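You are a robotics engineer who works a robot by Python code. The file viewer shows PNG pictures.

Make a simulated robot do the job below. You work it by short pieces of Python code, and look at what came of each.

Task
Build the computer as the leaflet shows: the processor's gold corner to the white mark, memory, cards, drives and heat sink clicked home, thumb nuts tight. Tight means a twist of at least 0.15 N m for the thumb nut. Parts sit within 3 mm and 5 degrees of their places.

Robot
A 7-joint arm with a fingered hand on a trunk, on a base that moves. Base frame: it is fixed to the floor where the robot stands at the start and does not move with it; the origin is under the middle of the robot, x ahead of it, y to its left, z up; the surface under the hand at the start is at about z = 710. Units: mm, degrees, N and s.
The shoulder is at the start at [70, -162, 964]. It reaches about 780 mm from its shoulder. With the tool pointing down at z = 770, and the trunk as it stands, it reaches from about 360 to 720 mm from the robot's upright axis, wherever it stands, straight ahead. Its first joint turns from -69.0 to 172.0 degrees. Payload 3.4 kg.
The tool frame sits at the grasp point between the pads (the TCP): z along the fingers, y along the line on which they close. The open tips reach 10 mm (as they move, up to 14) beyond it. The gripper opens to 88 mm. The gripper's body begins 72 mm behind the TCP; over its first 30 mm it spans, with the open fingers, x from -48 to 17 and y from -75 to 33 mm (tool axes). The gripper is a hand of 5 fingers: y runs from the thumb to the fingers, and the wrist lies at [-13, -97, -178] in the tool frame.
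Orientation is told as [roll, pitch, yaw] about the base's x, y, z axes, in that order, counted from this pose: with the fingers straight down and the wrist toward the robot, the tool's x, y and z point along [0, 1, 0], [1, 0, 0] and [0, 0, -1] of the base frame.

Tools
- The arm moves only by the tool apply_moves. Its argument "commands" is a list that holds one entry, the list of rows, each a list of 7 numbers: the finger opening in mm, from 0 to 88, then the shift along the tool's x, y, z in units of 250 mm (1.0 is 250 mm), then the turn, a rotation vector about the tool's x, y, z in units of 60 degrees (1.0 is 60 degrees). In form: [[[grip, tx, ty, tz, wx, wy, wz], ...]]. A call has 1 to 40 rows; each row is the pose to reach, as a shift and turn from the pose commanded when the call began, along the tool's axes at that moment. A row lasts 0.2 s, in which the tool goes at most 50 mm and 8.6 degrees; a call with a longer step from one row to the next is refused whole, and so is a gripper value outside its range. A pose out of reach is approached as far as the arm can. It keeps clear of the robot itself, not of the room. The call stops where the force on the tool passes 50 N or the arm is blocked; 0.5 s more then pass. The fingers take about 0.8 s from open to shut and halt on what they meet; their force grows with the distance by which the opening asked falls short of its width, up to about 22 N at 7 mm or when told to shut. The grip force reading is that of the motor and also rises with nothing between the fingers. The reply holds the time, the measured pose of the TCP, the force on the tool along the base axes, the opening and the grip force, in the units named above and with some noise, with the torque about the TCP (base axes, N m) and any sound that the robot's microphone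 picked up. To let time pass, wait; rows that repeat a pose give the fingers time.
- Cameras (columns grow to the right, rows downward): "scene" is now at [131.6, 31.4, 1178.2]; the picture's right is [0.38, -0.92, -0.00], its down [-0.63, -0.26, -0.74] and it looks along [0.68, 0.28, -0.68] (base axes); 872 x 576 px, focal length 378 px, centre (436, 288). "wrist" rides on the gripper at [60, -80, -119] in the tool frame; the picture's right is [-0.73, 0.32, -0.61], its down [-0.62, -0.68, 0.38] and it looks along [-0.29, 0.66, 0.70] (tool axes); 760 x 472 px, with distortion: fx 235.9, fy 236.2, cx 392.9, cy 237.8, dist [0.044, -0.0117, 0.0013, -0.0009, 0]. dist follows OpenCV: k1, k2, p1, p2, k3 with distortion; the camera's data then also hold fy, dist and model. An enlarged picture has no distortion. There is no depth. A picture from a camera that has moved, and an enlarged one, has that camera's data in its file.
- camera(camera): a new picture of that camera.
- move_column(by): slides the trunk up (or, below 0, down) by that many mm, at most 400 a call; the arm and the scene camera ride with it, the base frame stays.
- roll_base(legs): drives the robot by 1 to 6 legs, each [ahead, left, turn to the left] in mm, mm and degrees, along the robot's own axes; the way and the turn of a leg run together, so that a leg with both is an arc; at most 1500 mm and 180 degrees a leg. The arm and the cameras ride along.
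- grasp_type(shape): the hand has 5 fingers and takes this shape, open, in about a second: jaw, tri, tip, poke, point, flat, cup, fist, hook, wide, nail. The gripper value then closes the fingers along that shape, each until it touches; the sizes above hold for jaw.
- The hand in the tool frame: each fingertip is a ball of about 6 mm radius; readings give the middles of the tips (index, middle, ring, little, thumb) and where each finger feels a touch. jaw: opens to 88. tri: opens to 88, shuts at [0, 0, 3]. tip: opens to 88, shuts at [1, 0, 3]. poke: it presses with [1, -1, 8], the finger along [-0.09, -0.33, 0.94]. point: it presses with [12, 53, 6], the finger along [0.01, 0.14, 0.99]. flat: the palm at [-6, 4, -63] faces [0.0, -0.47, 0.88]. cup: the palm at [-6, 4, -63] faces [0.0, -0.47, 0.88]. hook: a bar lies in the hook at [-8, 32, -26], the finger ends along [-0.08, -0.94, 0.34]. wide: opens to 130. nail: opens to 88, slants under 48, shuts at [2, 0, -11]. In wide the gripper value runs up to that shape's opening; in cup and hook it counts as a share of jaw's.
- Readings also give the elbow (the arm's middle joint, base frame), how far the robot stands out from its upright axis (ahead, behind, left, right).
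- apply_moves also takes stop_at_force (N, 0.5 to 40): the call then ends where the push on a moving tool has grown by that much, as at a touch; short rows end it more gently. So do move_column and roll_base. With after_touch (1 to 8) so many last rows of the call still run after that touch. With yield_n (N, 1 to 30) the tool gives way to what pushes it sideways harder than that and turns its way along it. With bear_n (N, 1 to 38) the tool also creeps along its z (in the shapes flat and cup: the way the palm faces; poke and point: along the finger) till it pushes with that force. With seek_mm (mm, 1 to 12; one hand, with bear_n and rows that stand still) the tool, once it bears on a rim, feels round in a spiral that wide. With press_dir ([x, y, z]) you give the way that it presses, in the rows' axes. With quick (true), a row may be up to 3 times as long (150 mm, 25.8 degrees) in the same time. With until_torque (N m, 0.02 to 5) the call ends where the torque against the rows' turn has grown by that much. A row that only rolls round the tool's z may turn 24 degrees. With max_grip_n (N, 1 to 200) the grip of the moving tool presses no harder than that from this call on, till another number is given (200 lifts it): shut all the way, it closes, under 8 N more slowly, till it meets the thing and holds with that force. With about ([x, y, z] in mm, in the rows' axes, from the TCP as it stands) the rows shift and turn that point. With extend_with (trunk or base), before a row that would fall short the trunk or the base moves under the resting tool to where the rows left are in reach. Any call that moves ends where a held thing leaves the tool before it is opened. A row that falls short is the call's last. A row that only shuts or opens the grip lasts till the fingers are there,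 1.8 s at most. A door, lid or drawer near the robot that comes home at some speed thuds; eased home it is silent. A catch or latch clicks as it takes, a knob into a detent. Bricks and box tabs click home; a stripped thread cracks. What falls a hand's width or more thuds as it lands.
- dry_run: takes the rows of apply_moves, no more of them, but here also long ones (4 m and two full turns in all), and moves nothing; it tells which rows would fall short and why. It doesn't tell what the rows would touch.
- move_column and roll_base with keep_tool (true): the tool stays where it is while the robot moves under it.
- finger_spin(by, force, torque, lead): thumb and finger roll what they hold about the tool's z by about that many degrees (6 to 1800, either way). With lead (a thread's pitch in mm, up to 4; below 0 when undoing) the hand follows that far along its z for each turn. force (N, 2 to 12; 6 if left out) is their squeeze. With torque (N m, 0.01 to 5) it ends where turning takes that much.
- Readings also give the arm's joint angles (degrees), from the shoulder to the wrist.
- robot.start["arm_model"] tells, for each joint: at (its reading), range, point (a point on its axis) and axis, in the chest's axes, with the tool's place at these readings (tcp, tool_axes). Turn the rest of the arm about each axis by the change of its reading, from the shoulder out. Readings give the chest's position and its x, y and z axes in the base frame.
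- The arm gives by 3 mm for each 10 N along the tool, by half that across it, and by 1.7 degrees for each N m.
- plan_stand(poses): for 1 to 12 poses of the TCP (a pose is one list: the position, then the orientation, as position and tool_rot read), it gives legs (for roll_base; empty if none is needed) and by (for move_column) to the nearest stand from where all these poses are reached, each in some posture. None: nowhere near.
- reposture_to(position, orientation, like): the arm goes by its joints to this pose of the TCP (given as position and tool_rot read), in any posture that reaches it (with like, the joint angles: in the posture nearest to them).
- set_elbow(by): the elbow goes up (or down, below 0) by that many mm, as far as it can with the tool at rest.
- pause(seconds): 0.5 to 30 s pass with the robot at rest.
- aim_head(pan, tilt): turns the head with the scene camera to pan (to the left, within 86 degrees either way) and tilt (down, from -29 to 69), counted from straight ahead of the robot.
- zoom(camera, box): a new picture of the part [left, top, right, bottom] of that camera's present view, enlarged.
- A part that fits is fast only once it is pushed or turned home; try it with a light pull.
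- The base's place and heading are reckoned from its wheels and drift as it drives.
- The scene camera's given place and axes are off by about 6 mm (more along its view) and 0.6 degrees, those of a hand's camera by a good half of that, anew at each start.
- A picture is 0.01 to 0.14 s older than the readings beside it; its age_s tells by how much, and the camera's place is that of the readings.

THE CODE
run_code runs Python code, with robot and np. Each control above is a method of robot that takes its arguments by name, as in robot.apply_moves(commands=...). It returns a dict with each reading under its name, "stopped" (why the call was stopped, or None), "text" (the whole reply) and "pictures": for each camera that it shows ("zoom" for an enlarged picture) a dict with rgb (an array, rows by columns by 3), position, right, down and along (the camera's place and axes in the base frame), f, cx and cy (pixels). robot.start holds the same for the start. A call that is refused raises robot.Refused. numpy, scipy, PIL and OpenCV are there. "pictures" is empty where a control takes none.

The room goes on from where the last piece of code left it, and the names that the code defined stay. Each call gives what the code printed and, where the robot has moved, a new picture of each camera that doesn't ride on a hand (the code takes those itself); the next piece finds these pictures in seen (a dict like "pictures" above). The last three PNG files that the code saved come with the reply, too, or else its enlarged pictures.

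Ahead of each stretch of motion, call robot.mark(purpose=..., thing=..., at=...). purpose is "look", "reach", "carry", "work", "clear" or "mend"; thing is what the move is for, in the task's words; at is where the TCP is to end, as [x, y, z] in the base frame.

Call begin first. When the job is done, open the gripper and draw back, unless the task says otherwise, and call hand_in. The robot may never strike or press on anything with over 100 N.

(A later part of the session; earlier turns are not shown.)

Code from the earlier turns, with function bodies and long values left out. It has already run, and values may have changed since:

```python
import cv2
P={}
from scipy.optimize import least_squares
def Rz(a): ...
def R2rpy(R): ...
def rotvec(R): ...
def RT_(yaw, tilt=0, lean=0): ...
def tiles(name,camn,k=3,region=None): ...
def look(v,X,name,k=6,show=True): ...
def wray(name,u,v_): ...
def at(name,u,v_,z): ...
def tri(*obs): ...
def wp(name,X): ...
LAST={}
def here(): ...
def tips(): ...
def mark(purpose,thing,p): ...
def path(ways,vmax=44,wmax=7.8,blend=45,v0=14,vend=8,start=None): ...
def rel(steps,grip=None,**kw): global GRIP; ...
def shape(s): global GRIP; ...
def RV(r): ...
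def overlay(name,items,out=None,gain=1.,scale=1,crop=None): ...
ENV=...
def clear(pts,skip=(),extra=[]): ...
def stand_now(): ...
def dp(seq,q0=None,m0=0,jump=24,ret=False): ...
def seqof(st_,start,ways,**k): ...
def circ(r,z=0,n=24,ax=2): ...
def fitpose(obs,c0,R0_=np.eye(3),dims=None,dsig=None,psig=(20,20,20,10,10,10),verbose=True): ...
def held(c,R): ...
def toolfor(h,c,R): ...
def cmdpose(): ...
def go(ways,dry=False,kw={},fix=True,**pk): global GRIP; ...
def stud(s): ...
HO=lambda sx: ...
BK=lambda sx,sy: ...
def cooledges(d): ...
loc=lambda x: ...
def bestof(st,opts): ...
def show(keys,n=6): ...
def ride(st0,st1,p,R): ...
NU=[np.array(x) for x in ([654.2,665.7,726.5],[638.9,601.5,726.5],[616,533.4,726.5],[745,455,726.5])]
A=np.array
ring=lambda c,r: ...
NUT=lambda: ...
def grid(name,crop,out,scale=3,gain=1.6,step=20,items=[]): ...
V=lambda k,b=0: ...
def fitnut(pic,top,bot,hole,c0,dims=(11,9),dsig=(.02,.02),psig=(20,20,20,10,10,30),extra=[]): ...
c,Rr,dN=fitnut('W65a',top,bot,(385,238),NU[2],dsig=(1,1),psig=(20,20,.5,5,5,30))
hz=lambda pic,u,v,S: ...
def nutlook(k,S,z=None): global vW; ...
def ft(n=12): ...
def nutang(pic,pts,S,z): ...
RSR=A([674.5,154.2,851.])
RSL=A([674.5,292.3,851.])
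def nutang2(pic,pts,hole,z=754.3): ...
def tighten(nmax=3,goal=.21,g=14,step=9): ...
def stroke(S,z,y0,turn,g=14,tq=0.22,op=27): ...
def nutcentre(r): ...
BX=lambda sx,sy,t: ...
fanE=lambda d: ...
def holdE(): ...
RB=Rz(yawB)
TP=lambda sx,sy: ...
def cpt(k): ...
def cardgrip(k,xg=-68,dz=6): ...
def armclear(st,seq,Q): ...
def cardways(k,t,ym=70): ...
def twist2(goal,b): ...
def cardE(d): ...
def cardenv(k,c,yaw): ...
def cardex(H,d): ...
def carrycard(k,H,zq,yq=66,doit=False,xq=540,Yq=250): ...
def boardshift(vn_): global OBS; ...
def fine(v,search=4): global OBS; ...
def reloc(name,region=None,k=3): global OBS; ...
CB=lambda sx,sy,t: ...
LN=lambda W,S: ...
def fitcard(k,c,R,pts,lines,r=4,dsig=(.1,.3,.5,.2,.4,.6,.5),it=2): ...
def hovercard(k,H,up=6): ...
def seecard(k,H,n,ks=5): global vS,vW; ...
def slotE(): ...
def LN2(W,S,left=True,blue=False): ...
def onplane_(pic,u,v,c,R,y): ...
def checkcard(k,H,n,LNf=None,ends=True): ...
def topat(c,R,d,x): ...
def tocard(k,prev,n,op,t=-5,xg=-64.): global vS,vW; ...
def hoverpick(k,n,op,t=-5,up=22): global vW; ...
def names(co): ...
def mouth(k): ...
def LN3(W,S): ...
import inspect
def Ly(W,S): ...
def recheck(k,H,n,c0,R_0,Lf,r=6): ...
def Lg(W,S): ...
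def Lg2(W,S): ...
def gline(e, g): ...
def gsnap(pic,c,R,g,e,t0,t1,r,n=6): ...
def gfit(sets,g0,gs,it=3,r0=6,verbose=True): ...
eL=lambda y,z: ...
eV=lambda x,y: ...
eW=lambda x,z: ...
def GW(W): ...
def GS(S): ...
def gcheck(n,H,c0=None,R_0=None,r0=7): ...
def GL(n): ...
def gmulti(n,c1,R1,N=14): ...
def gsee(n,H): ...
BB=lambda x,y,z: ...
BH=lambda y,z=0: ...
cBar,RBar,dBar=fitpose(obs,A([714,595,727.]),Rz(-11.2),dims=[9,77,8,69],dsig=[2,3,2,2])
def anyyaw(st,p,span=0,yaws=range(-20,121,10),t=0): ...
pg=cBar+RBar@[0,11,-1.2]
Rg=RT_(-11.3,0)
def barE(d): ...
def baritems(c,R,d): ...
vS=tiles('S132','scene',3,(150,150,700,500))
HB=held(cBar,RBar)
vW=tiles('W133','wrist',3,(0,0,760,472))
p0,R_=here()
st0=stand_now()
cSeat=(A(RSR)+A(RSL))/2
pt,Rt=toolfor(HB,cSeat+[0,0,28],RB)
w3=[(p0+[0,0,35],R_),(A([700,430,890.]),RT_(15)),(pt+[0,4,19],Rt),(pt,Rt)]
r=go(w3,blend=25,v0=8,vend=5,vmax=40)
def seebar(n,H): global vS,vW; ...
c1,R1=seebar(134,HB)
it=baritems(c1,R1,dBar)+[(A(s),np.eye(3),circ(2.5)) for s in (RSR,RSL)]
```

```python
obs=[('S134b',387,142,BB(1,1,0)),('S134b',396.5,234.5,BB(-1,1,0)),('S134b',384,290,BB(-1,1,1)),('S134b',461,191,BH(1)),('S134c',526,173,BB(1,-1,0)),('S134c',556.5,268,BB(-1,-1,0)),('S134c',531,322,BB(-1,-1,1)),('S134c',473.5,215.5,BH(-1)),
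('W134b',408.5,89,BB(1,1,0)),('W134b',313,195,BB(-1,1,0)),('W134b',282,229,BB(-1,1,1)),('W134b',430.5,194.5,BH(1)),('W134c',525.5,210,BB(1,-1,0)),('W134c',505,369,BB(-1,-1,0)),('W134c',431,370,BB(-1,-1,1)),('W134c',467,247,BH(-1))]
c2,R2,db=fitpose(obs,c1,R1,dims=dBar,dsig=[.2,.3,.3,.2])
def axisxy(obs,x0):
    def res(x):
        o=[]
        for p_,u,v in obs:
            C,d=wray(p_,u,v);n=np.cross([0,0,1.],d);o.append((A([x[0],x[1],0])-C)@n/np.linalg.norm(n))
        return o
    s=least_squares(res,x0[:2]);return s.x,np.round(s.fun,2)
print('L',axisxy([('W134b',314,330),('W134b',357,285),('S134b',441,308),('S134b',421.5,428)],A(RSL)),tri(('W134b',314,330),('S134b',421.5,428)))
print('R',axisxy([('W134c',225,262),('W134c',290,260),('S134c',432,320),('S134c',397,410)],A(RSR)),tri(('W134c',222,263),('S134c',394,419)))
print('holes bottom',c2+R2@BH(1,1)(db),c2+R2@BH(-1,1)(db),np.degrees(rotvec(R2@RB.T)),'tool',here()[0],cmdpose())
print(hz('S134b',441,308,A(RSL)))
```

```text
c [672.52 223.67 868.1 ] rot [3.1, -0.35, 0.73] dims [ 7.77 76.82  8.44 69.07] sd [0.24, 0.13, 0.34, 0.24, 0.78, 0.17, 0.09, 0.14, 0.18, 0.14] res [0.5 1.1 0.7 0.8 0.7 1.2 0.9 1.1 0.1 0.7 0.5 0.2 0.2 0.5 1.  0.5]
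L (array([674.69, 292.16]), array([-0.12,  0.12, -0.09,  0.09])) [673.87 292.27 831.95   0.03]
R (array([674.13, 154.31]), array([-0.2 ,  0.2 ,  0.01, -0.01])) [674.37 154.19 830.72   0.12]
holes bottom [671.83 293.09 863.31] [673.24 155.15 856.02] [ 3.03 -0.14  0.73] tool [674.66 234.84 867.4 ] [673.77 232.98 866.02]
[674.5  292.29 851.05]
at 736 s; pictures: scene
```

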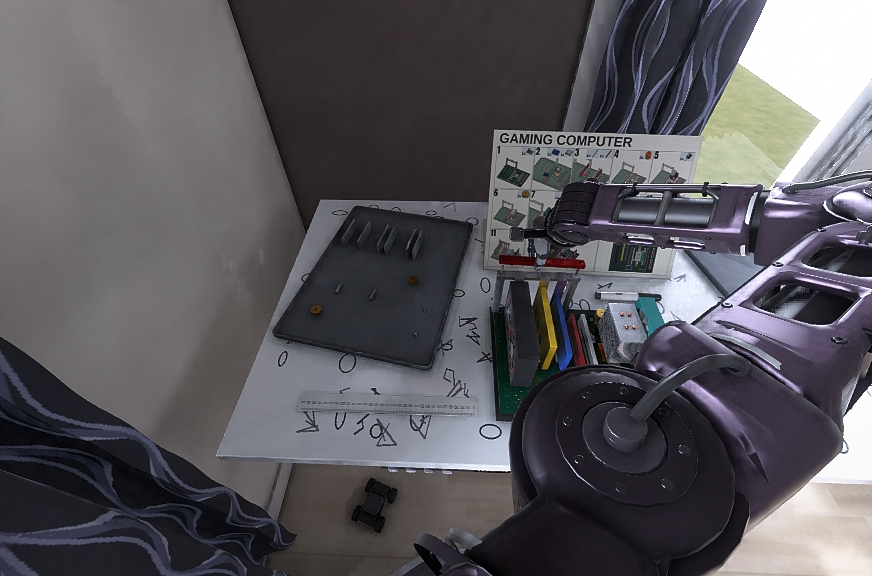

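```python
RSL=A([674.6,292.2,851.]);RSR=A([674.3,154.25,851.]);cSeat=A([674.45,223.22,839.]);RBs=Rz(np.degrees(np.arctan2(-(RSL[0]-RSR[0]),138)));dBar=db
HB=held(c2,R2);p,R=here();pt,Rt=toolfor(HB,cSeat+[0,0,22.5],RBs);e=pt-p;w=np.degrees(rotvec(Rt@R.T));print(e,w)
r=rel([[*(e*[f,f,f**3]),*(w*f)] for f in (.4,.8,1,1)],stop_at_force=2,max_grip_n=13)
def barL(n):
    Wb,Wc,Sb,Sc=['%s%d%s'%(a,n,b) for a,b in ('Wb','Wc','Sb','Sc')]
    return [(Wb,BB(1,1,0),BB(1,-1,0),.01,.12),(Wb,BB(-1,1,1),BB(-1,-1,1),.01,.12),(Wb,BB(1,1,0),BB(-1,1,0),.1,.9),(Wc,BB(1,1,0),BB(1,-1,0),.85,.99),(Wc,BB(-1,1,1),BB(-1,-1,1),.85,.99),(Wc,BB(1,-1,0),BB(-1,-1,0),.1,.9),(Wc,BB(-1,-1,0),BB(-1,-1,1),.15,.85),
    (Sb,BB(1,1,0),BB(1,-1,0),.01,.15),(Sb,BB(-1,1,1),BB(-1,-1,1),.01,.15),(Sc,BB(1,1,0),BB(1,-1,0),.85,.99),(Sc,BB(-1,1,1),BB(-1,-1,1),.85,.99),(Sc,BB(1,-1,0),BB(-1,-1,0),.1,.9),(Sc,BB(-1,-1,0),BB(-1,-1,1),.15,.85)]
def redsnap(pic,c,R,d,A_,B_,t0,t1,n=5,r=20):
    im=P[pic]['rgb'].astype(np.float32);red=cv2.GaussianBlur((im[...,0]-im[...,1])/(im[...,0]+im[...,1]+20),(0,0),1);h,w=red.shape;out=[];a,b=c+R@A_(d),c+R@B_(d)
    for t in np.linspace(t0,t1,n):
        u=wp(pic,a+t*(b-a));u2=wp(pic,a+(t+1e-3)*(b-a))
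        if not(r+3<u[0]<w-r-3 and r+3<u[1]<h-r-3): continue
        tv=(u2-u)/np.linalg.norm(u2-u);nv=A([-tv[1],tv[0]]);s=np.arange(-r,r+.01,.25);G=(u-.5+s[:,None,None]*nv+np.arange(-2,3)[None,:,None]*tv).astype(np.float32)
        pr=cv2.remap(red,G[...,0],G[...,1],cv2.INTER_LINEAR).mean(1);gr=np.abs(pr[4:]-pr[:-4]);i=gr.argmax()
        if gr[i]<.03: continue
        q=u+s[i+2]*nv;out.append((pic,q[0],q[1],A_,B_))
    return out
def checkbar(n,H,show=True):
    c,R=seebar(n,H);look(vS,c+R@[0,69,-12],'S%db'%n,22,False);look(vS,c+R@[0,-69,-12],'S%dc'%n,22,False)
    for i,rr in enumerate((32,14,6)):
        obs=sum([redsnap(L[0],c,R,dBar,*L[1:],r=rr) for L in barL(n)],[]);c,R,d=fitpose(obs,c,R,dims=dBar,dsig=[.1,.15,.15,.01],verbose=i==2)
    print('hole-stud L',c+R@BH(1,1)(dBar)-RSL,'R',c+R@BH(-1,1)(dBar)-RSR,np.degrees(rotvec(R@RBs.T)),'tool',here()[0],cmdpose())
    it=baritems(c,R,d)+[(A(s),np.eye(3),circ(2.5)) for s in (RSR,RSL)]
    if show: grid('W%db'%n,(130,60,630,420),'a',1.8,1.6,items=it);grid('W%dc'%n,(130,60,630,420),'b',1.8,1.6,items=it);overlay('S%da'%n,it,'c',1.5,1.3)
    return c,R
c3,R3=checkbar(135,HB)
```

```text
[ 2.07 -0.53 -7.19] [-3.03  0.14 -0.7 ]
t737.3 p [676.82 233.19 858.8 ] rpy [-2.8   0.   -1.03] F [ 0.06 -0.13 -0.3 ] M [0.02, -0.02, 0.02] w 11.9 gf 12.7 q [78, 114, -103, 112, 45, -52, 75] | touch: [[6.8, 6.8, 3.4], [-7.2, 7.2, 3.0], -, -, [0.1, -9.1, 2.0]] ; joints allow a turn about the tool's z of: [40.0, -30.0]
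W135 board 2 table 8 med 1.24 d [-0.15, -0.05, 0.91, 0.04, -0.03, 0.04]
S135 board 9 table 16 med 0.43 d [-0.02, 0.09, 0.01, -0.0, -0.01, 0.04]
c [675.97 223.3  860.52] rot [-0.01, 0.07, -0.01] dims [ 7.83 76.82  8.58 69.07] sd [0.23, 0.11, 0.27, 0.2, 1.32, 0.15, 0.06, 0.09, 0.16, 0.01] res [0.8 0.8 0.8 0.8 0.8 0.5 0.3 0.5 0.5 0.4 0.5 0.2 0.1 0.1 0.4 0.2 0.  0.1 0.1 0.1 0.5 0.5 0.7 0.9 0.9 0.4 0.4 0.5 0.7 0.8 0.2 0.1 0.1 0.1 0.2 0.3 0.6
 0.5 0.5 0.8 0.1 0.2 0.  0.1 0.1 1.5 1.7 1.7 1.7 1.7 1.3 1.3 1.3 1.3 1.3 1.2 1.2 1.1 1.  0.9 0.1 0.  0.1 0.2 0.2]
hole-stud L [ 2.22 -0.14 -1.1 ] R [ 0.27 -0.24  3.27] [-1.79  1.83 -0.84] tool [677.39 233.01 858.8 ] [677.07 232.84 858.6 ]
at 737 s; pictures: scene, a.png, b.png, c.png
```

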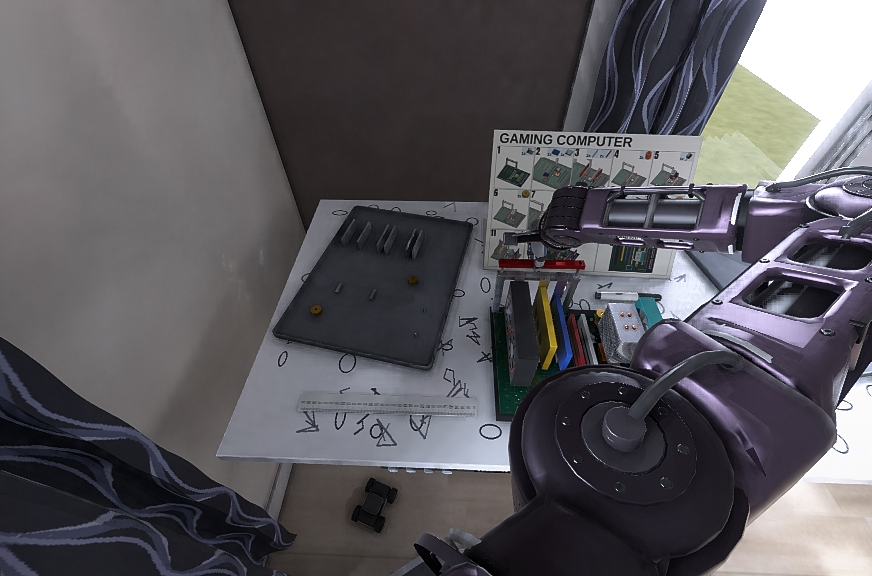

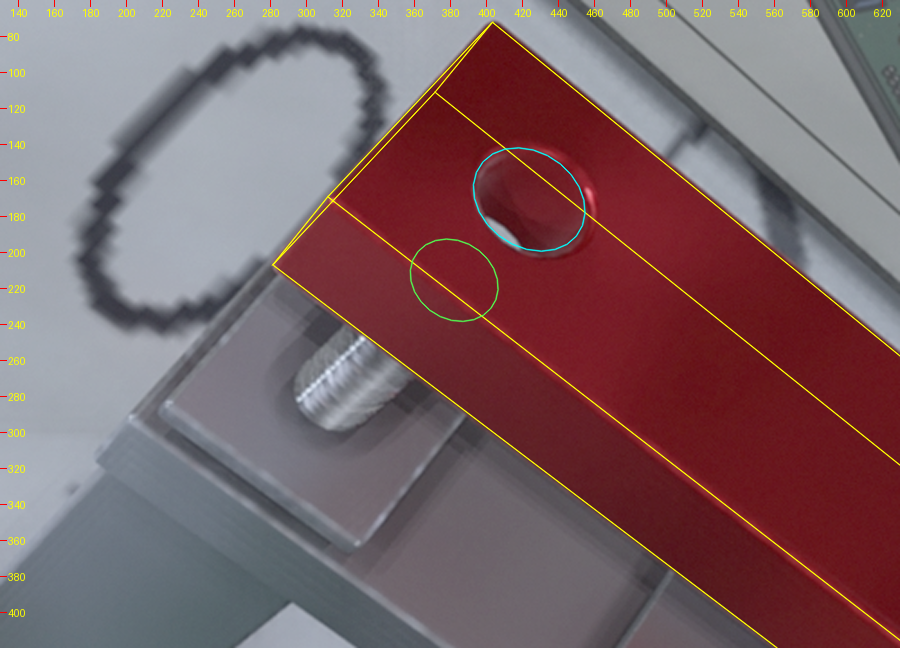

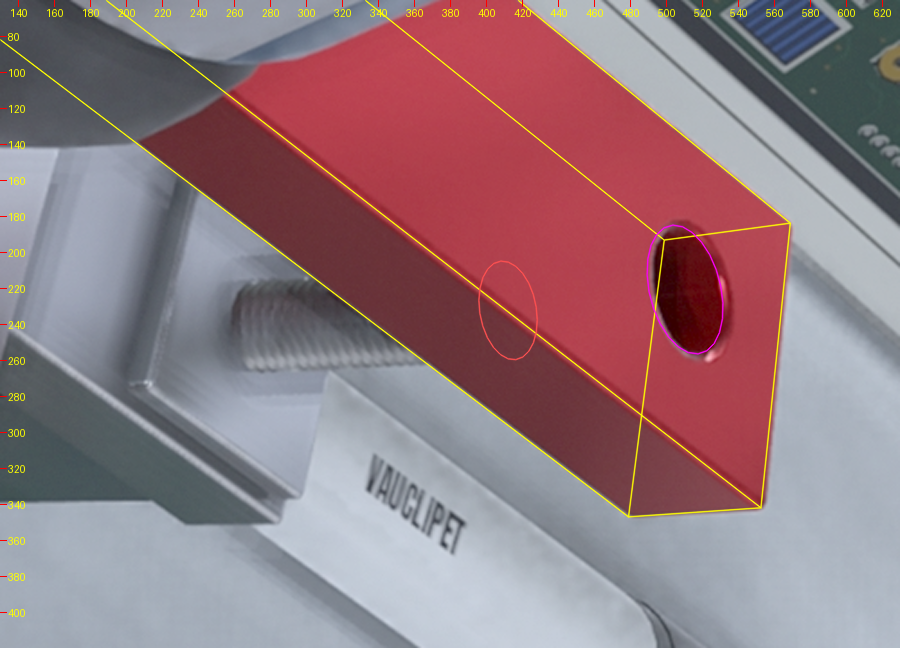

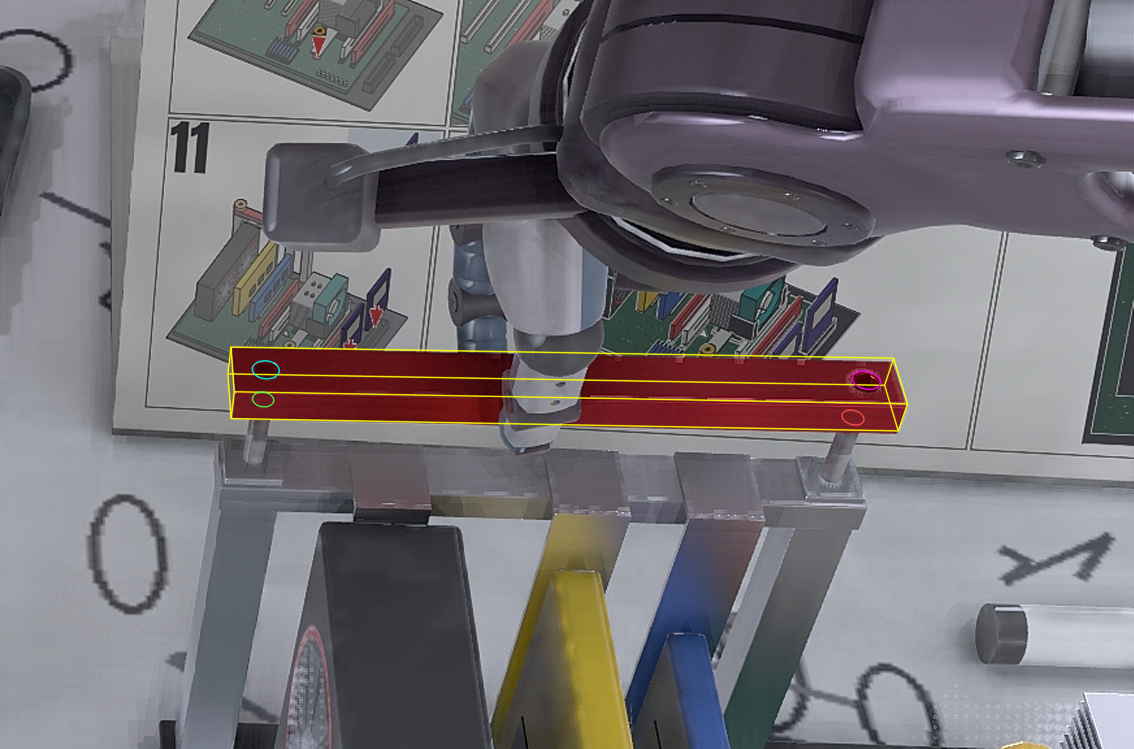

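```python
it=baritems(c3,R3,dBar)+[(A(s),np.eye(3),circ(2.5)) for s in (RSR,RSL)]+[(A(s)-[0,0,20],np.eye(3),circ(2.5)) for s in (RSR,RSL)]
grid('S135b',(280,130,600,480),'a',2.4,2.4,items=it);grid('S135c',(280,130,600,480),'b',2.4,2.0,items=it)
for p_,s in (('W135b',RSL),('W135c',RSR)): print(p_,wp(p_,s-[0,0,20]),wp(p_,s-[0,0,12]))
grid('W135b',(200,180,440,380),'c',3.5,1.8,items=it)
```

```text
W135b [312.57 281.8 ] [339.08 256.75]
W135c [263.04 241.53] [320.31 237.99]
at 737 s; pictures: a.png, b.png, c.png
```

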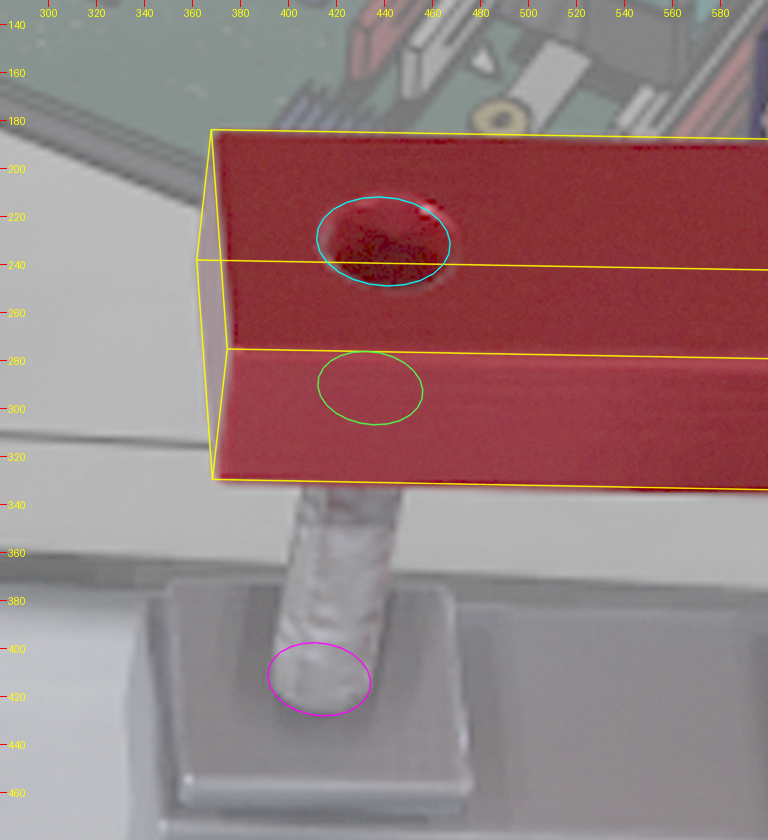

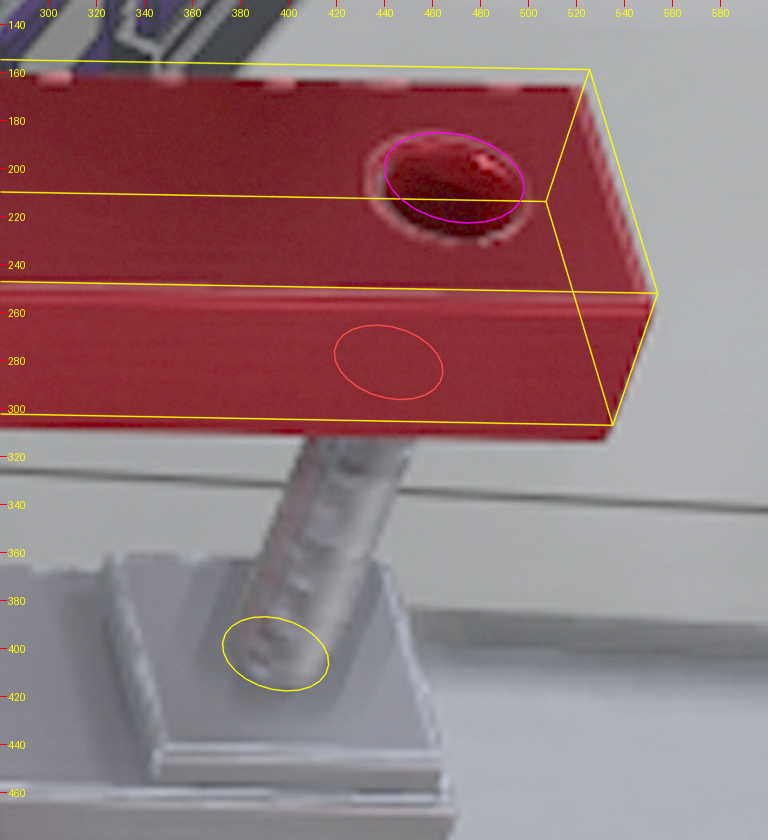

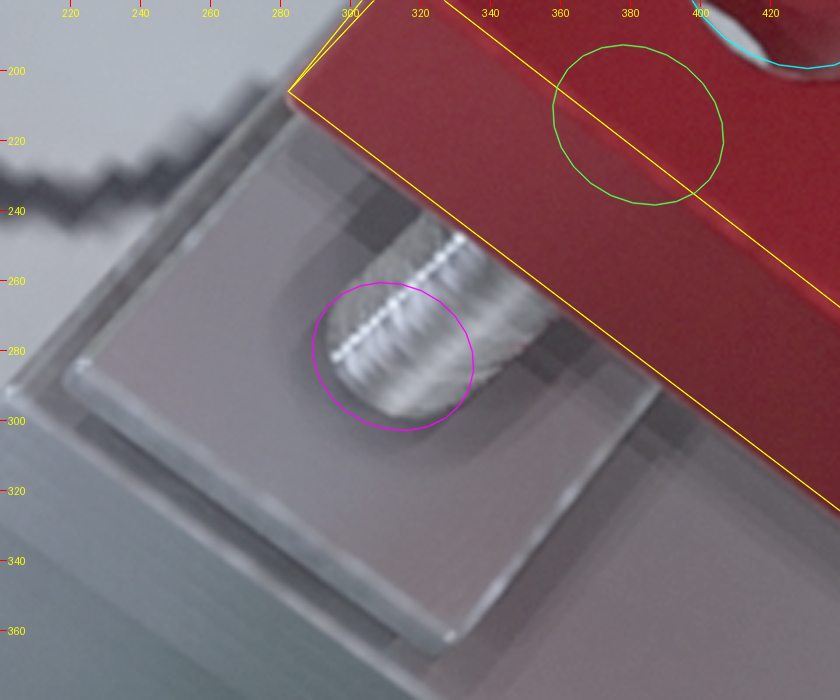

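```python
def barfit2(n,c,R,feet,ex=[]):
    obs=sum([redsnap(L[0],c,R,dBar,*L[1:],r=12) for L in barL(n)],[]);rs=[wray(*o[:3]) for o in obs];fr=[(wray(*f[:3]),f[3]) for f in feet];er=[(wray(*f[:3]),f[3],f[0][0]) for f in ex]
    def res(x):
        Rr=RV(x[3:6])@R;t=x[6:9];Rw=RV(x[9:12]);out=[]
        mv=lambda C,d,w:((C+t,Rw@d) if w else (C,d))
        for o,(C,d) in zip(obs,rs):
            C,d=mv(C,d,o[0][0]=='W');y=c+x[:3]+Rr@o[3](dBar)-C;nn=np.cross(Rr@(o[4](dBar)-o[3](dBar)),d);out.append(y@nn/np.linalg.norm(nn)/.25)
        for (C,d),X in fr:
            C,d=mv(C,d,1);y=X-C;out+=list((y-d*(y@d))/.1)
        for (C,d),m,w in er:
            C,d=mv(C,d,w=='W');y=c+x[:3]+Rr@m(dBar)-C;out+=list((y-d*(y@d))/.1)
        return np.r_[out,x[:6]/10,t/1.,x[9:12]/.15]
    s=least_squares(res,np.zeros(12),loss='soft_l1');x=s.x;c2,R2=c+x[:3],RV(x[3:6])@R
    print('cam',x[6:],'rms',np.sqrt(np.mean(s.fun**2)));print('hole-stud L',c2+R2@BH(1,1)(dBar)-RSL,'R',c2+R2@BH(-1,1)(dBar)-RSR,np.degrees(rotvec(R2@RBs.T)));return c2,R2
c4,R4=barfit2(135,c3,R3,[('W135b',316,277.5,RSL-[0,0,20]),('W135c',273,240,RSR-[0,0,20])],[('S135b',442.5,230.5,BH(1)),('S135c',466,208,BH(-1)),('W135b',426.5,171,BH(1)),('W135c',512.5,221,BH(-1))])
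```

```text
cam [ 0.28 -0.06 -1.04  0.01  0.12  0.02] rms 0.42120399605396247
hole-stud L [0.36 0.05 0.51] R [ 0.18 -0.12  2.27] [-0.72  2.72 -0.09]
at 737 s; pictures: none, as the robot has not moved
```

```python
HB=held(c4,R4);p,R=here();pt,Rt=toolfor(HB,cSeat,RV([0,1.0,0])@RBs);e=pt-p;w=np.degrees(rotvec(Rt@R.T));print(e,w)
n=int(np.ceil((-e[2]+4)/1.5))
r=rel([[e[0],e[1],-1.5*i,*w] for i in range(0,n+1)],stop_at_force=3.5)
p,R=here();print(p+R@HB[0]-cSeat)
c5,R5=checkbar(136,HB)
```

```text
[ -0.63  -0.05 -21.63] [ 0.73 -1.72  0.09]
t741.4 p [675.95 232.58 839.1 ] rpy [-2.3  -1.2  -0.94] F [0.51 0.24 1.1 ] M [-0.01, -0.03, 0.03] w 12.0 gf 12.9 q [78, 112, -108, 111, 39, -49, 81] | touch: [[6.9, 7.3, 2.8], [-7.0, 7.0, 2.6], -, -, [1.1, -9.3, 1.4]] ; joints allow a turn about the tool's z of: [40.0, -30.0] ; stopped in row 18: the force on the tool changed by as much as was asked; the commanded pose now lies on the row's line, as far along as the tool got
[-0.79 -0.38  2.  ]
W136 board 2 table 5 med 0.93 d [0.02, 0.49, -0.22, -0.09, -0.01, -0.0]
S136 board 9 table 17 med 0.4 d [-0.03, 0.07, 0.03, 0.02, -0.02, 0.02]
c [675.07 223.33 839.5 ] rot [-0.01, -0.05, -0.01] dims [ 7.82 76.87  8.53 69.07] sd [0.27, 0.1, 0.3, 0.21, 1.52, 0.15, 0.07, 0.09, 0.14, 0.01] res [0.3 0.5 0.4 0.4 0.2 0.2 0.1 0.1 0.2 0.2 0.2 0.1 0.1 0.2 0.3 0.2 0.  0.  0.  0.1 0.1 0.3 0.1 0.6 0.5 0.4 0.3 0.  0.1 0.2 0.1 0.3 0.3 0.2 0.2 0.5 0.2
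 0.  0.1 0.1 0.3 0.1 0.8 0.9 1.  0.9 0.6 0.6 0.5 0.6 0.3 0.3 0.2 0.2 0.2 0.  0.1 0.  0.  0.1 0.1]
hole-stud L [  1.69   0.1  -20.61] R [ -0.53  -0.05 -19.27] [-0.55  0.29 -0.93] tool [675.61 232.39 839.1 ] [675.45 232.2  837.48]
at 741 s; pictures: scene, a.png, b.png, c.png
```

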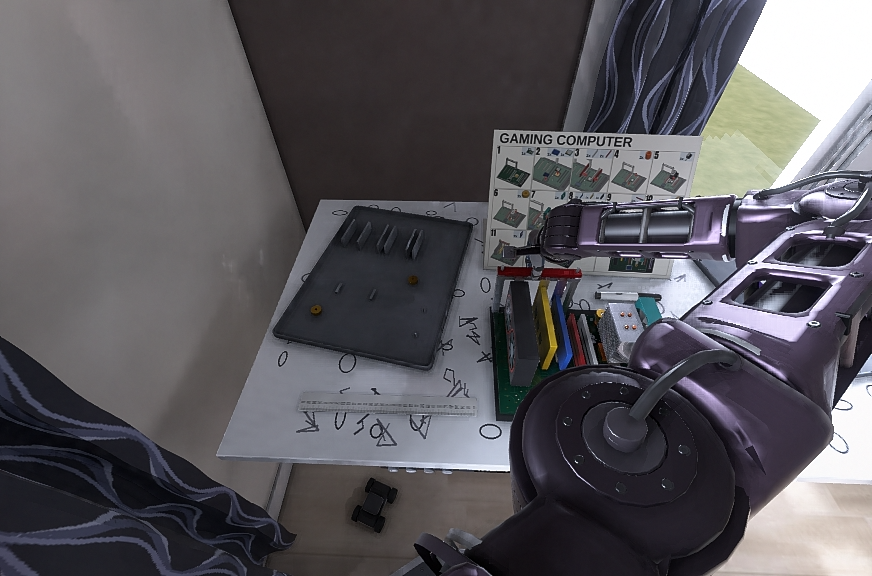

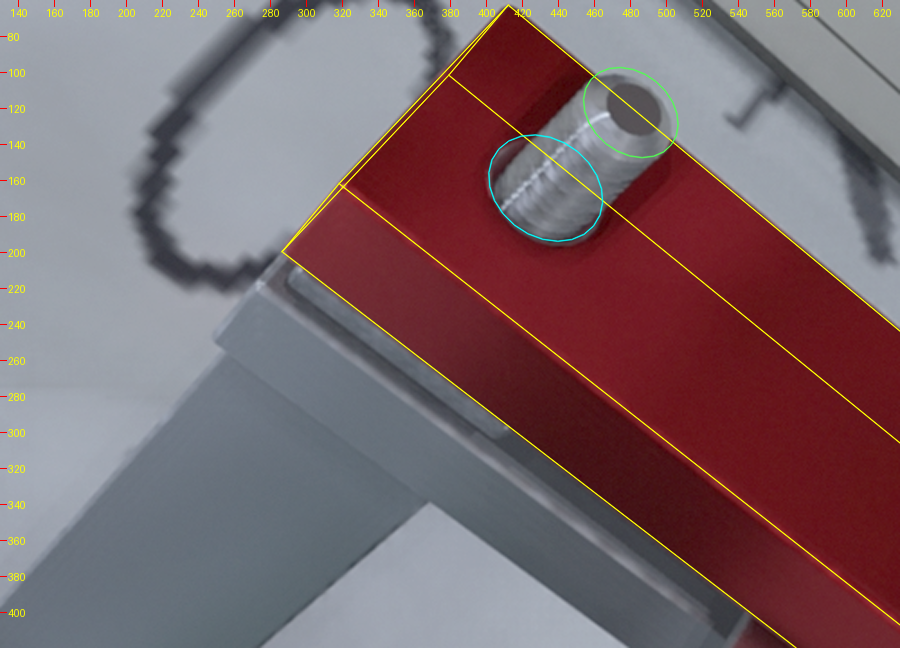

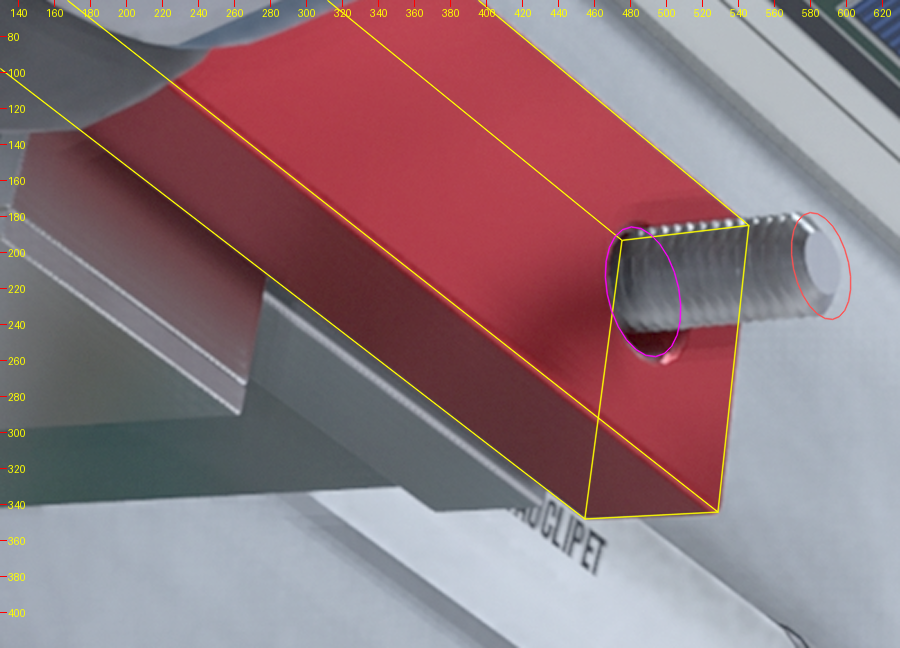

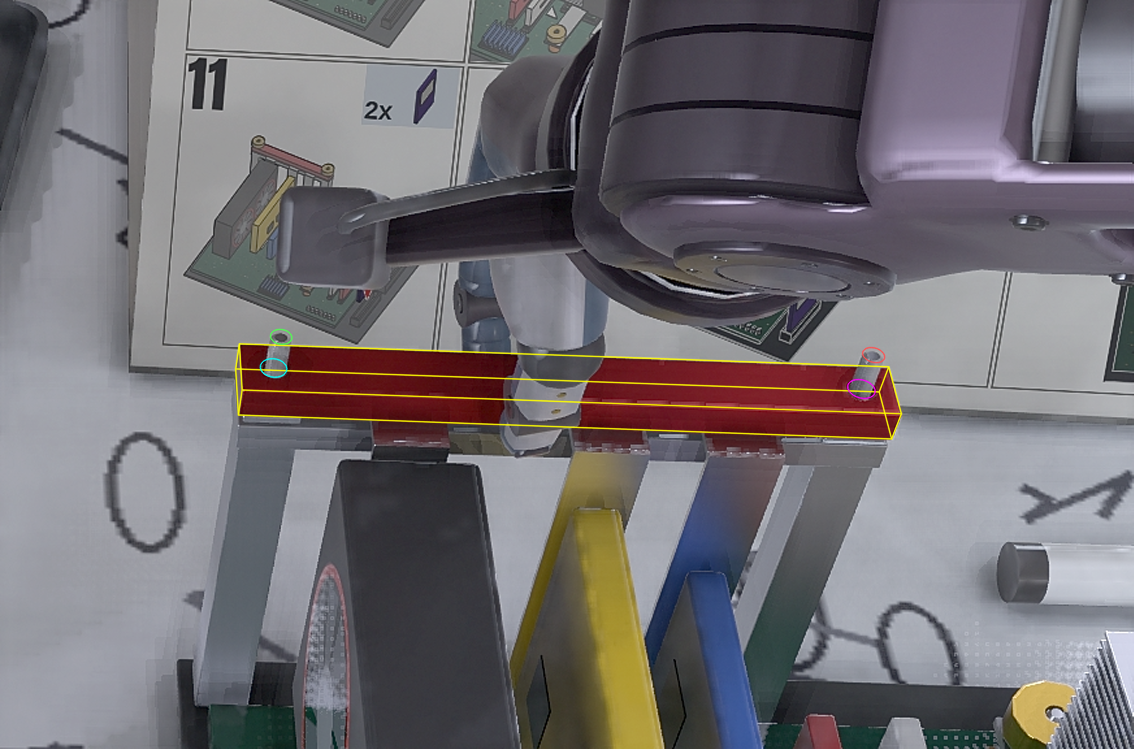

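```python
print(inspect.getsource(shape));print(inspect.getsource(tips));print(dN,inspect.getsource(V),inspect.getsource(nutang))
ENV['bar']=([674.5,223.2,831],0,[16,154,8.5])
st0=stand_now();p0,R_=here();q0=A(LAST['joint angles']);print(st0)
for yp,ys in ((20,0),(20,10),(30,10),(30,20),(15,15),(40,30)):
    w=[(p0+[0,0,35],R_),(A([700,340,885.]),RT_((yp+0)/2)),(NU[3]+[0,0,50],RT_(yp)),(NU[3],RT_(yp)),(NU[3]+[0,0,40],RT_(yp)),(A([700,340,895.]),RT_((yp+ys)/2)),(RSR+[0,10,40],RT_(ys)),(RSR+[0,0,2],RT_(ys)),(RSR,RT_(ys+27)),(RSR,RT_(ys-27))]
    m,Q=dp(seqof(st0,(p0,R_),w),q0,ret=True);print(yp,ys,m,None if Q is None else np.round(Q[-1]))
```

```text
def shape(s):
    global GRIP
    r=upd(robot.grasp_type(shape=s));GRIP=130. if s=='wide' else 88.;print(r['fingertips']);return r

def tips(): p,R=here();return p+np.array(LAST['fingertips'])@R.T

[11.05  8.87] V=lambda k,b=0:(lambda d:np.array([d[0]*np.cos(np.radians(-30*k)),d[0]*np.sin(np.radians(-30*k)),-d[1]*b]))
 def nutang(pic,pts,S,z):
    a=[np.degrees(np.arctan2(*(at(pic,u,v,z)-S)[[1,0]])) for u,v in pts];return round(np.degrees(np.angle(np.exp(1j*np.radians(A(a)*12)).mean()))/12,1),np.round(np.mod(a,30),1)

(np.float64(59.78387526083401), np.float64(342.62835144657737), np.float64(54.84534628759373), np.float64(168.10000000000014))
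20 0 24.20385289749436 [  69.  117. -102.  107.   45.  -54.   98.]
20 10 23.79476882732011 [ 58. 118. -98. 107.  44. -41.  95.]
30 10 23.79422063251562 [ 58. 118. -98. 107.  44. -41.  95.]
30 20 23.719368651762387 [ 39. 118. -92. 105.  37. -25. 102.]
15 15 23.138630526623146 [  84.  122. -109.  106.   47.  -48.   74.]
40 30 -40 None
at 741 s; pictures: none, as the robot has not moved
```

```python
mark('clear','red bar',p0+[0,0,35]);rel([[0,0,0]],grip=28)
Rn=RT_(20);mark('reach','thumb nut',NU[3])
w=[(p0+[0,0,35],R_,30),(A([700,340,885.]),RT_(10),40),(NU[3]+[0,0,55],Rn,50)];print(clear(path(w,blend=25),skip=('bar','rail','ky','kg','cg','kb')))
go(w,blend=25,v0=8);shape('tip')
pn=NU[3]-Rn@[1,0,0]
r=go([(pn+[0,0,16],Rn,34)],vend=5,vmax=14);print(r['fingertips'])
def seenut(n,c,kw=7,ks=20):
    global vW,vS
    vW=tiles('W%d'%n,'wrist',3,(0,0,760,472));fine(vW);look(vW,c,'W%da'%n,kw,False)
    vS=tiles('S%d'%n,'scene',3,(200,150,800,520));fine(vS);look(vS,c,'S%da'%n,ks,False)
seenut(137,NU[3],4,10);it=[(NU[3],np.eye(3),circ(11.05)+circ(2.7))]
overlay('W137a',it,'a',1.6,1.2);overlay('S137a',it,'b',1.6,1.0)
```

```text
t742.7 p [675.07 232.38 838.7 ] rpy [-2.4  -1.2  -0.95] F [1.11 0.12 0.2 ] M [0.01, -0.01, 0.0] w 28.9 gf 0.0 q [78, 112, -108, 111, 38, -49, 81] | mean force: [0.21, 0.13, 0.42] ; joints allow a turn about the tool's z of: [40.0, -30.0]
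{'postL': (33, 12)}
t745.8 p [750.23 469.07 782.1 ] rpy [ 0.   -0.3  20.05] F [ 0.8   0.45 -0.5 ] M [-0.0, -0.01, 0.0] w 48.3 gf 0.1 q [71, 72, -101, 78, 49, -38, 70] | joints allow a turn about the tool's z of: [90.0, -20.0]
t746.7 p [750.3  469.26 782.  ] rpy [ 0.   -0.3  20.05] F [-0.38  0.14  0.2 ] M [0.01, -0.01, 0.01] w 83.1 gf 0.1 q [71, 72, -101, 78, 49, -39, 70] | 
[[0.3, 49.0, 1.5], [-6.8, -3.6, -37.0], [-21.3, -5.4, -47.3], [-30.5, -7.6, -51.8], [-0.2, -49.7, 1.9]]
t748.0 p [750.11 470.5  743.6 ] rpy [ 0.1  -0.2  20.15] F [ 1.08  0.03 -0.5 ] M [0.02, -0.02, 0.0] w 35.1 gf 0.0 q [66, 68, -101, 73, 46, -34, 74] | joints allow a turn about the tool's z of: [80.0, -10.0]
[[0.0, 21.2, 3.0], [-7.3, -3.2, -39.9], [-21.3, -5.4, -47.3], [-30.5, -7.6, -51.8], [-0.4, -24.5, 2.5]]
W137 board 0 table 0 med None d [0.0, 0.0, 0.0, 0.0, 0.0, 0.0]
S137 board 6 table 25 med 0.44 d [-0.07, 0.04, 0.03, 0.01, -0.02, -0.02]
at 748 s; pictures: scene, a.png, b.png
```

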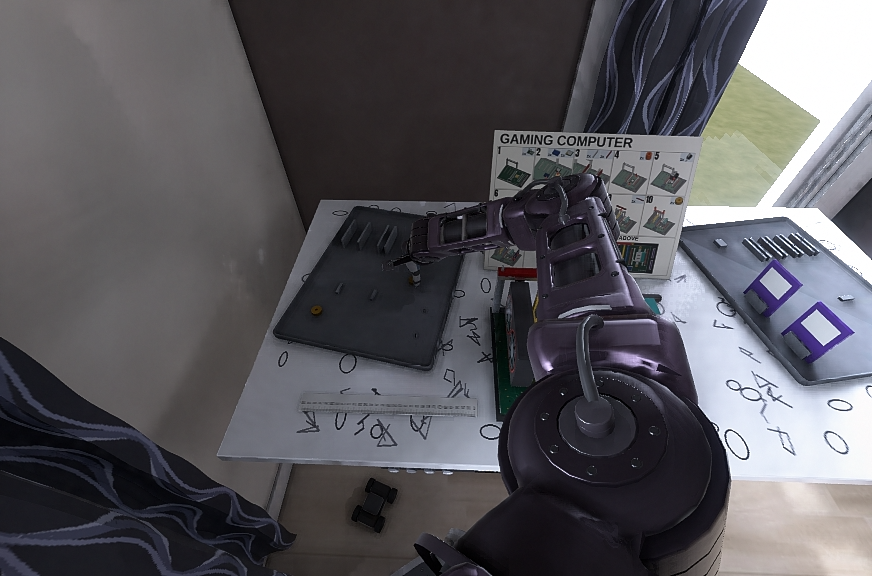

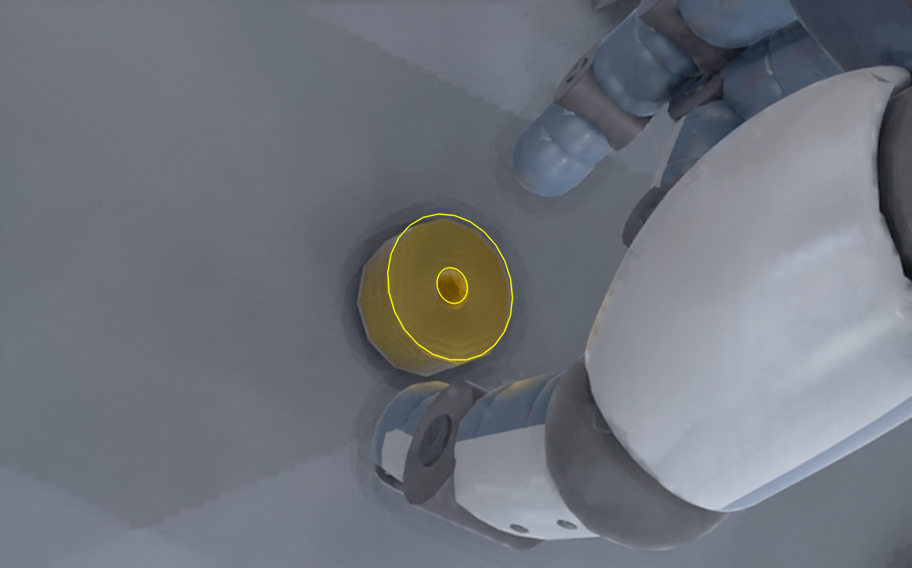

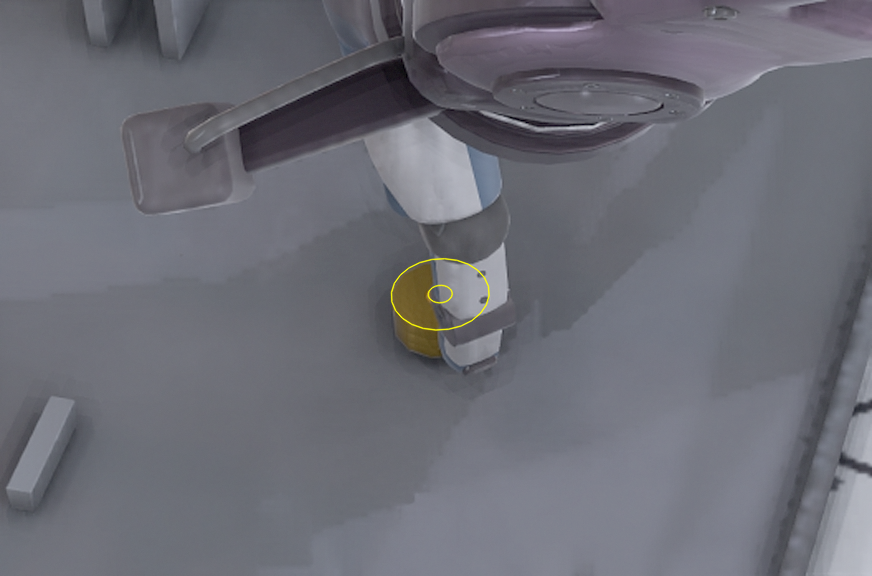

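```python
def picknut(c):
    p,R=here();e=c+[0,0,-.8]-R@[0,-.9,0]-p;print('e',e)
    r=rel([[e[0],e[1],e[2]*f] for f in (.3,.6,.85,1)],grip=[34,32,30,30],stop_at_force=4)
    r=rel([[0,0,0]]*2,grip=0,max_grip_n=5.5);print(r['fingertips'],here()[0]-c)
    return r
r=picknut(NU[3]);HN=held(NU[3],np.eye(3));print(HN[0])
vW=tiles('W138','wrist',3,(0,0,760,472));fine(vW);look(vW,NU[3],'W138a',7,False);grid('W138a',(200,70,580,370),'a',2.3,1.9,items=it)
```

```text
e [  0.84   1.07 -17.9 ]
t749.4 p [751.74 472.39 725.4 ] rpy [ 0.1  -0.3  20.05] F [-0.01 -0.32 -0.1 ] M [0.03, -0.01, 0.01] w 31.3 gf 0.0 q [63, 65, -101, 69, 46, -31, 74] | touch: [-, -, -, -, [2.5, -24.9, 9.9]] ; joints allow a turn about the tool's z of: [80.0, -10.0]
t750.7 p [751.61 472.33 725.5 ] rpy [ 0.1  -0.2  20.05] F [-0.06  1.3   0.2 ] M [0.03, 0.01, -0.01] w 17.9 gf 5.3 q [63, 65, -101, 69, 46, -31, 74] | mean force: [-0.02, -0.11, 0.69] ; touch: [[0.7, 9.4, 3.4], -, -, -, [-0.3, -11.1, 2.5]] ; joints allow a turn about the tool's z of: [80.0, -10.0]
[[0.5, 13.7, 3.2], [-7.2, -3.1, -43.6], [-20.5, -6.4, -50.3], [-29.6, -7.4, -54.9], [0.4, -15.1, 1.7]] [ 1.51  1.03 -1.  ]
[-0.45 -1.77 -1.01]
W138 board 0 table 0 med None d [0.0, 0.0, 0.0, 0.0, 0.0, 0.0]
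at 751 s; pictures: scene, a.png
```

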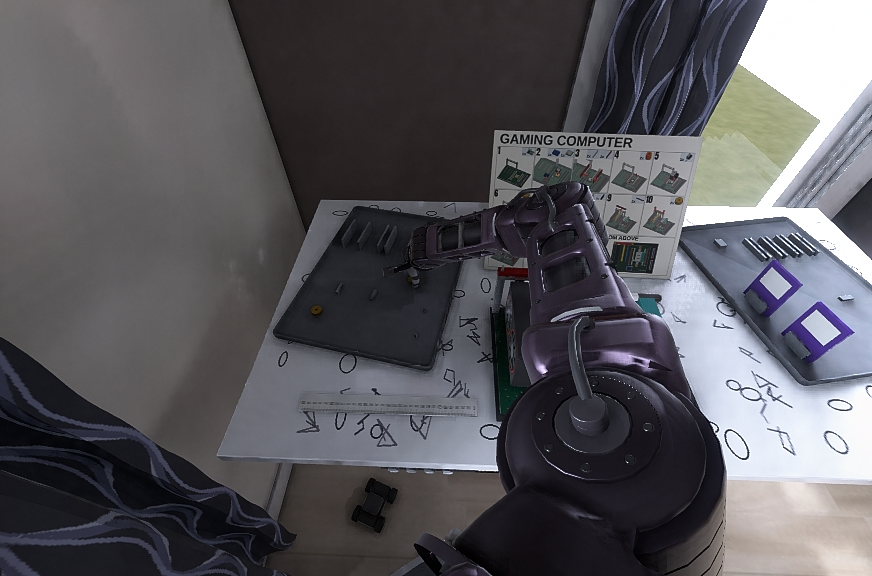

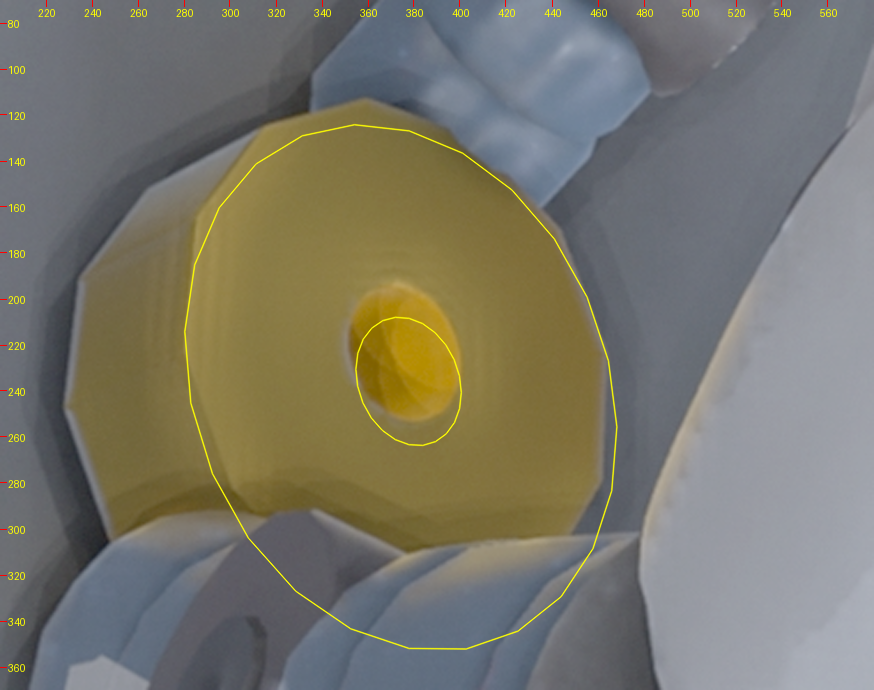

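```python
def nutin(pic,hole,z0):
    pass
p0,R_=here();cN=at('W138a',376.5,223,726.5);HN=(R_.T@(cN-p0),HN[1]);print(HN[0])
Rs=RT_(10);pt=RSR+[0,0,16.5]-Rs@HN[0]
w=[(p0+[0,0,30],R_),(A([715,370,893.]),RT_(15)),(pt+[0,14,22],Rs),(pt,Rs)]
print(clear(path(w,blend=22),extra=[(A([0,0,5.]),13)]))
mark('carry','thumb nut',RSR+[0,0,3]);r=go(w,blend=22,v0=6,vend=4,vmax=42);print(r['fingertips'])
p,R=here();c=p+R@HN[0];seenut(139,c-[0,0,12],5,22)
it=[(c,np.eye(3),circ(11.05)+circ(2.7)),(RSR,np.eye(3),circ(2.5)),(RSR-[0,0,11.5],np.eye(3),circ(3.15))]
grid('W139a',(150,60,610,420),'a',2.2,1.7,items=it);grid('S139a',(236,60,636,520),'b',2,1.7,items=it)
```

```text
[ 0.21 -0.73 -1.  ]
{'postL': (26, 16), 'bar': (9, 16), 'rail': (17, 16), 'postR': (-3, 16), 'kb': (23, 16)}
t754.6 p [675.23 154.81 867.5 ] rpy [0.2  0.4  9.95] F [-0.02  0.22 -0.1 ] M [0.02, -0.01, 0.0] w 18.8 gf 5.8 q [78, 125, -104, 102, 68, -33, 37] | touch: [[0.9, 11.3, 2.7], -, -, -, [1.4, -10.2, 2.7]] ; joints allow a turn about the tool's z of: [150.0, 0.0]
[[0.5, 13.7, 3.2], [-7.1, -2.1, -48.1], [-21.2, -4.0, -55.6], [-30.7, -5.6, -57.4], [1.3, -14.4, 2.5]]
W139 board 4 table 5 med 0.71 d [0.15, -0.05, -0.15, -0.01, 0.04, 0.01]
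S139 board 8 table 18 med 0.44 d [-0.02, 0.07, 0.02, 0.02, -0.01, 0.01]
at 755 s; pictures: scene, a.png, b.png
```

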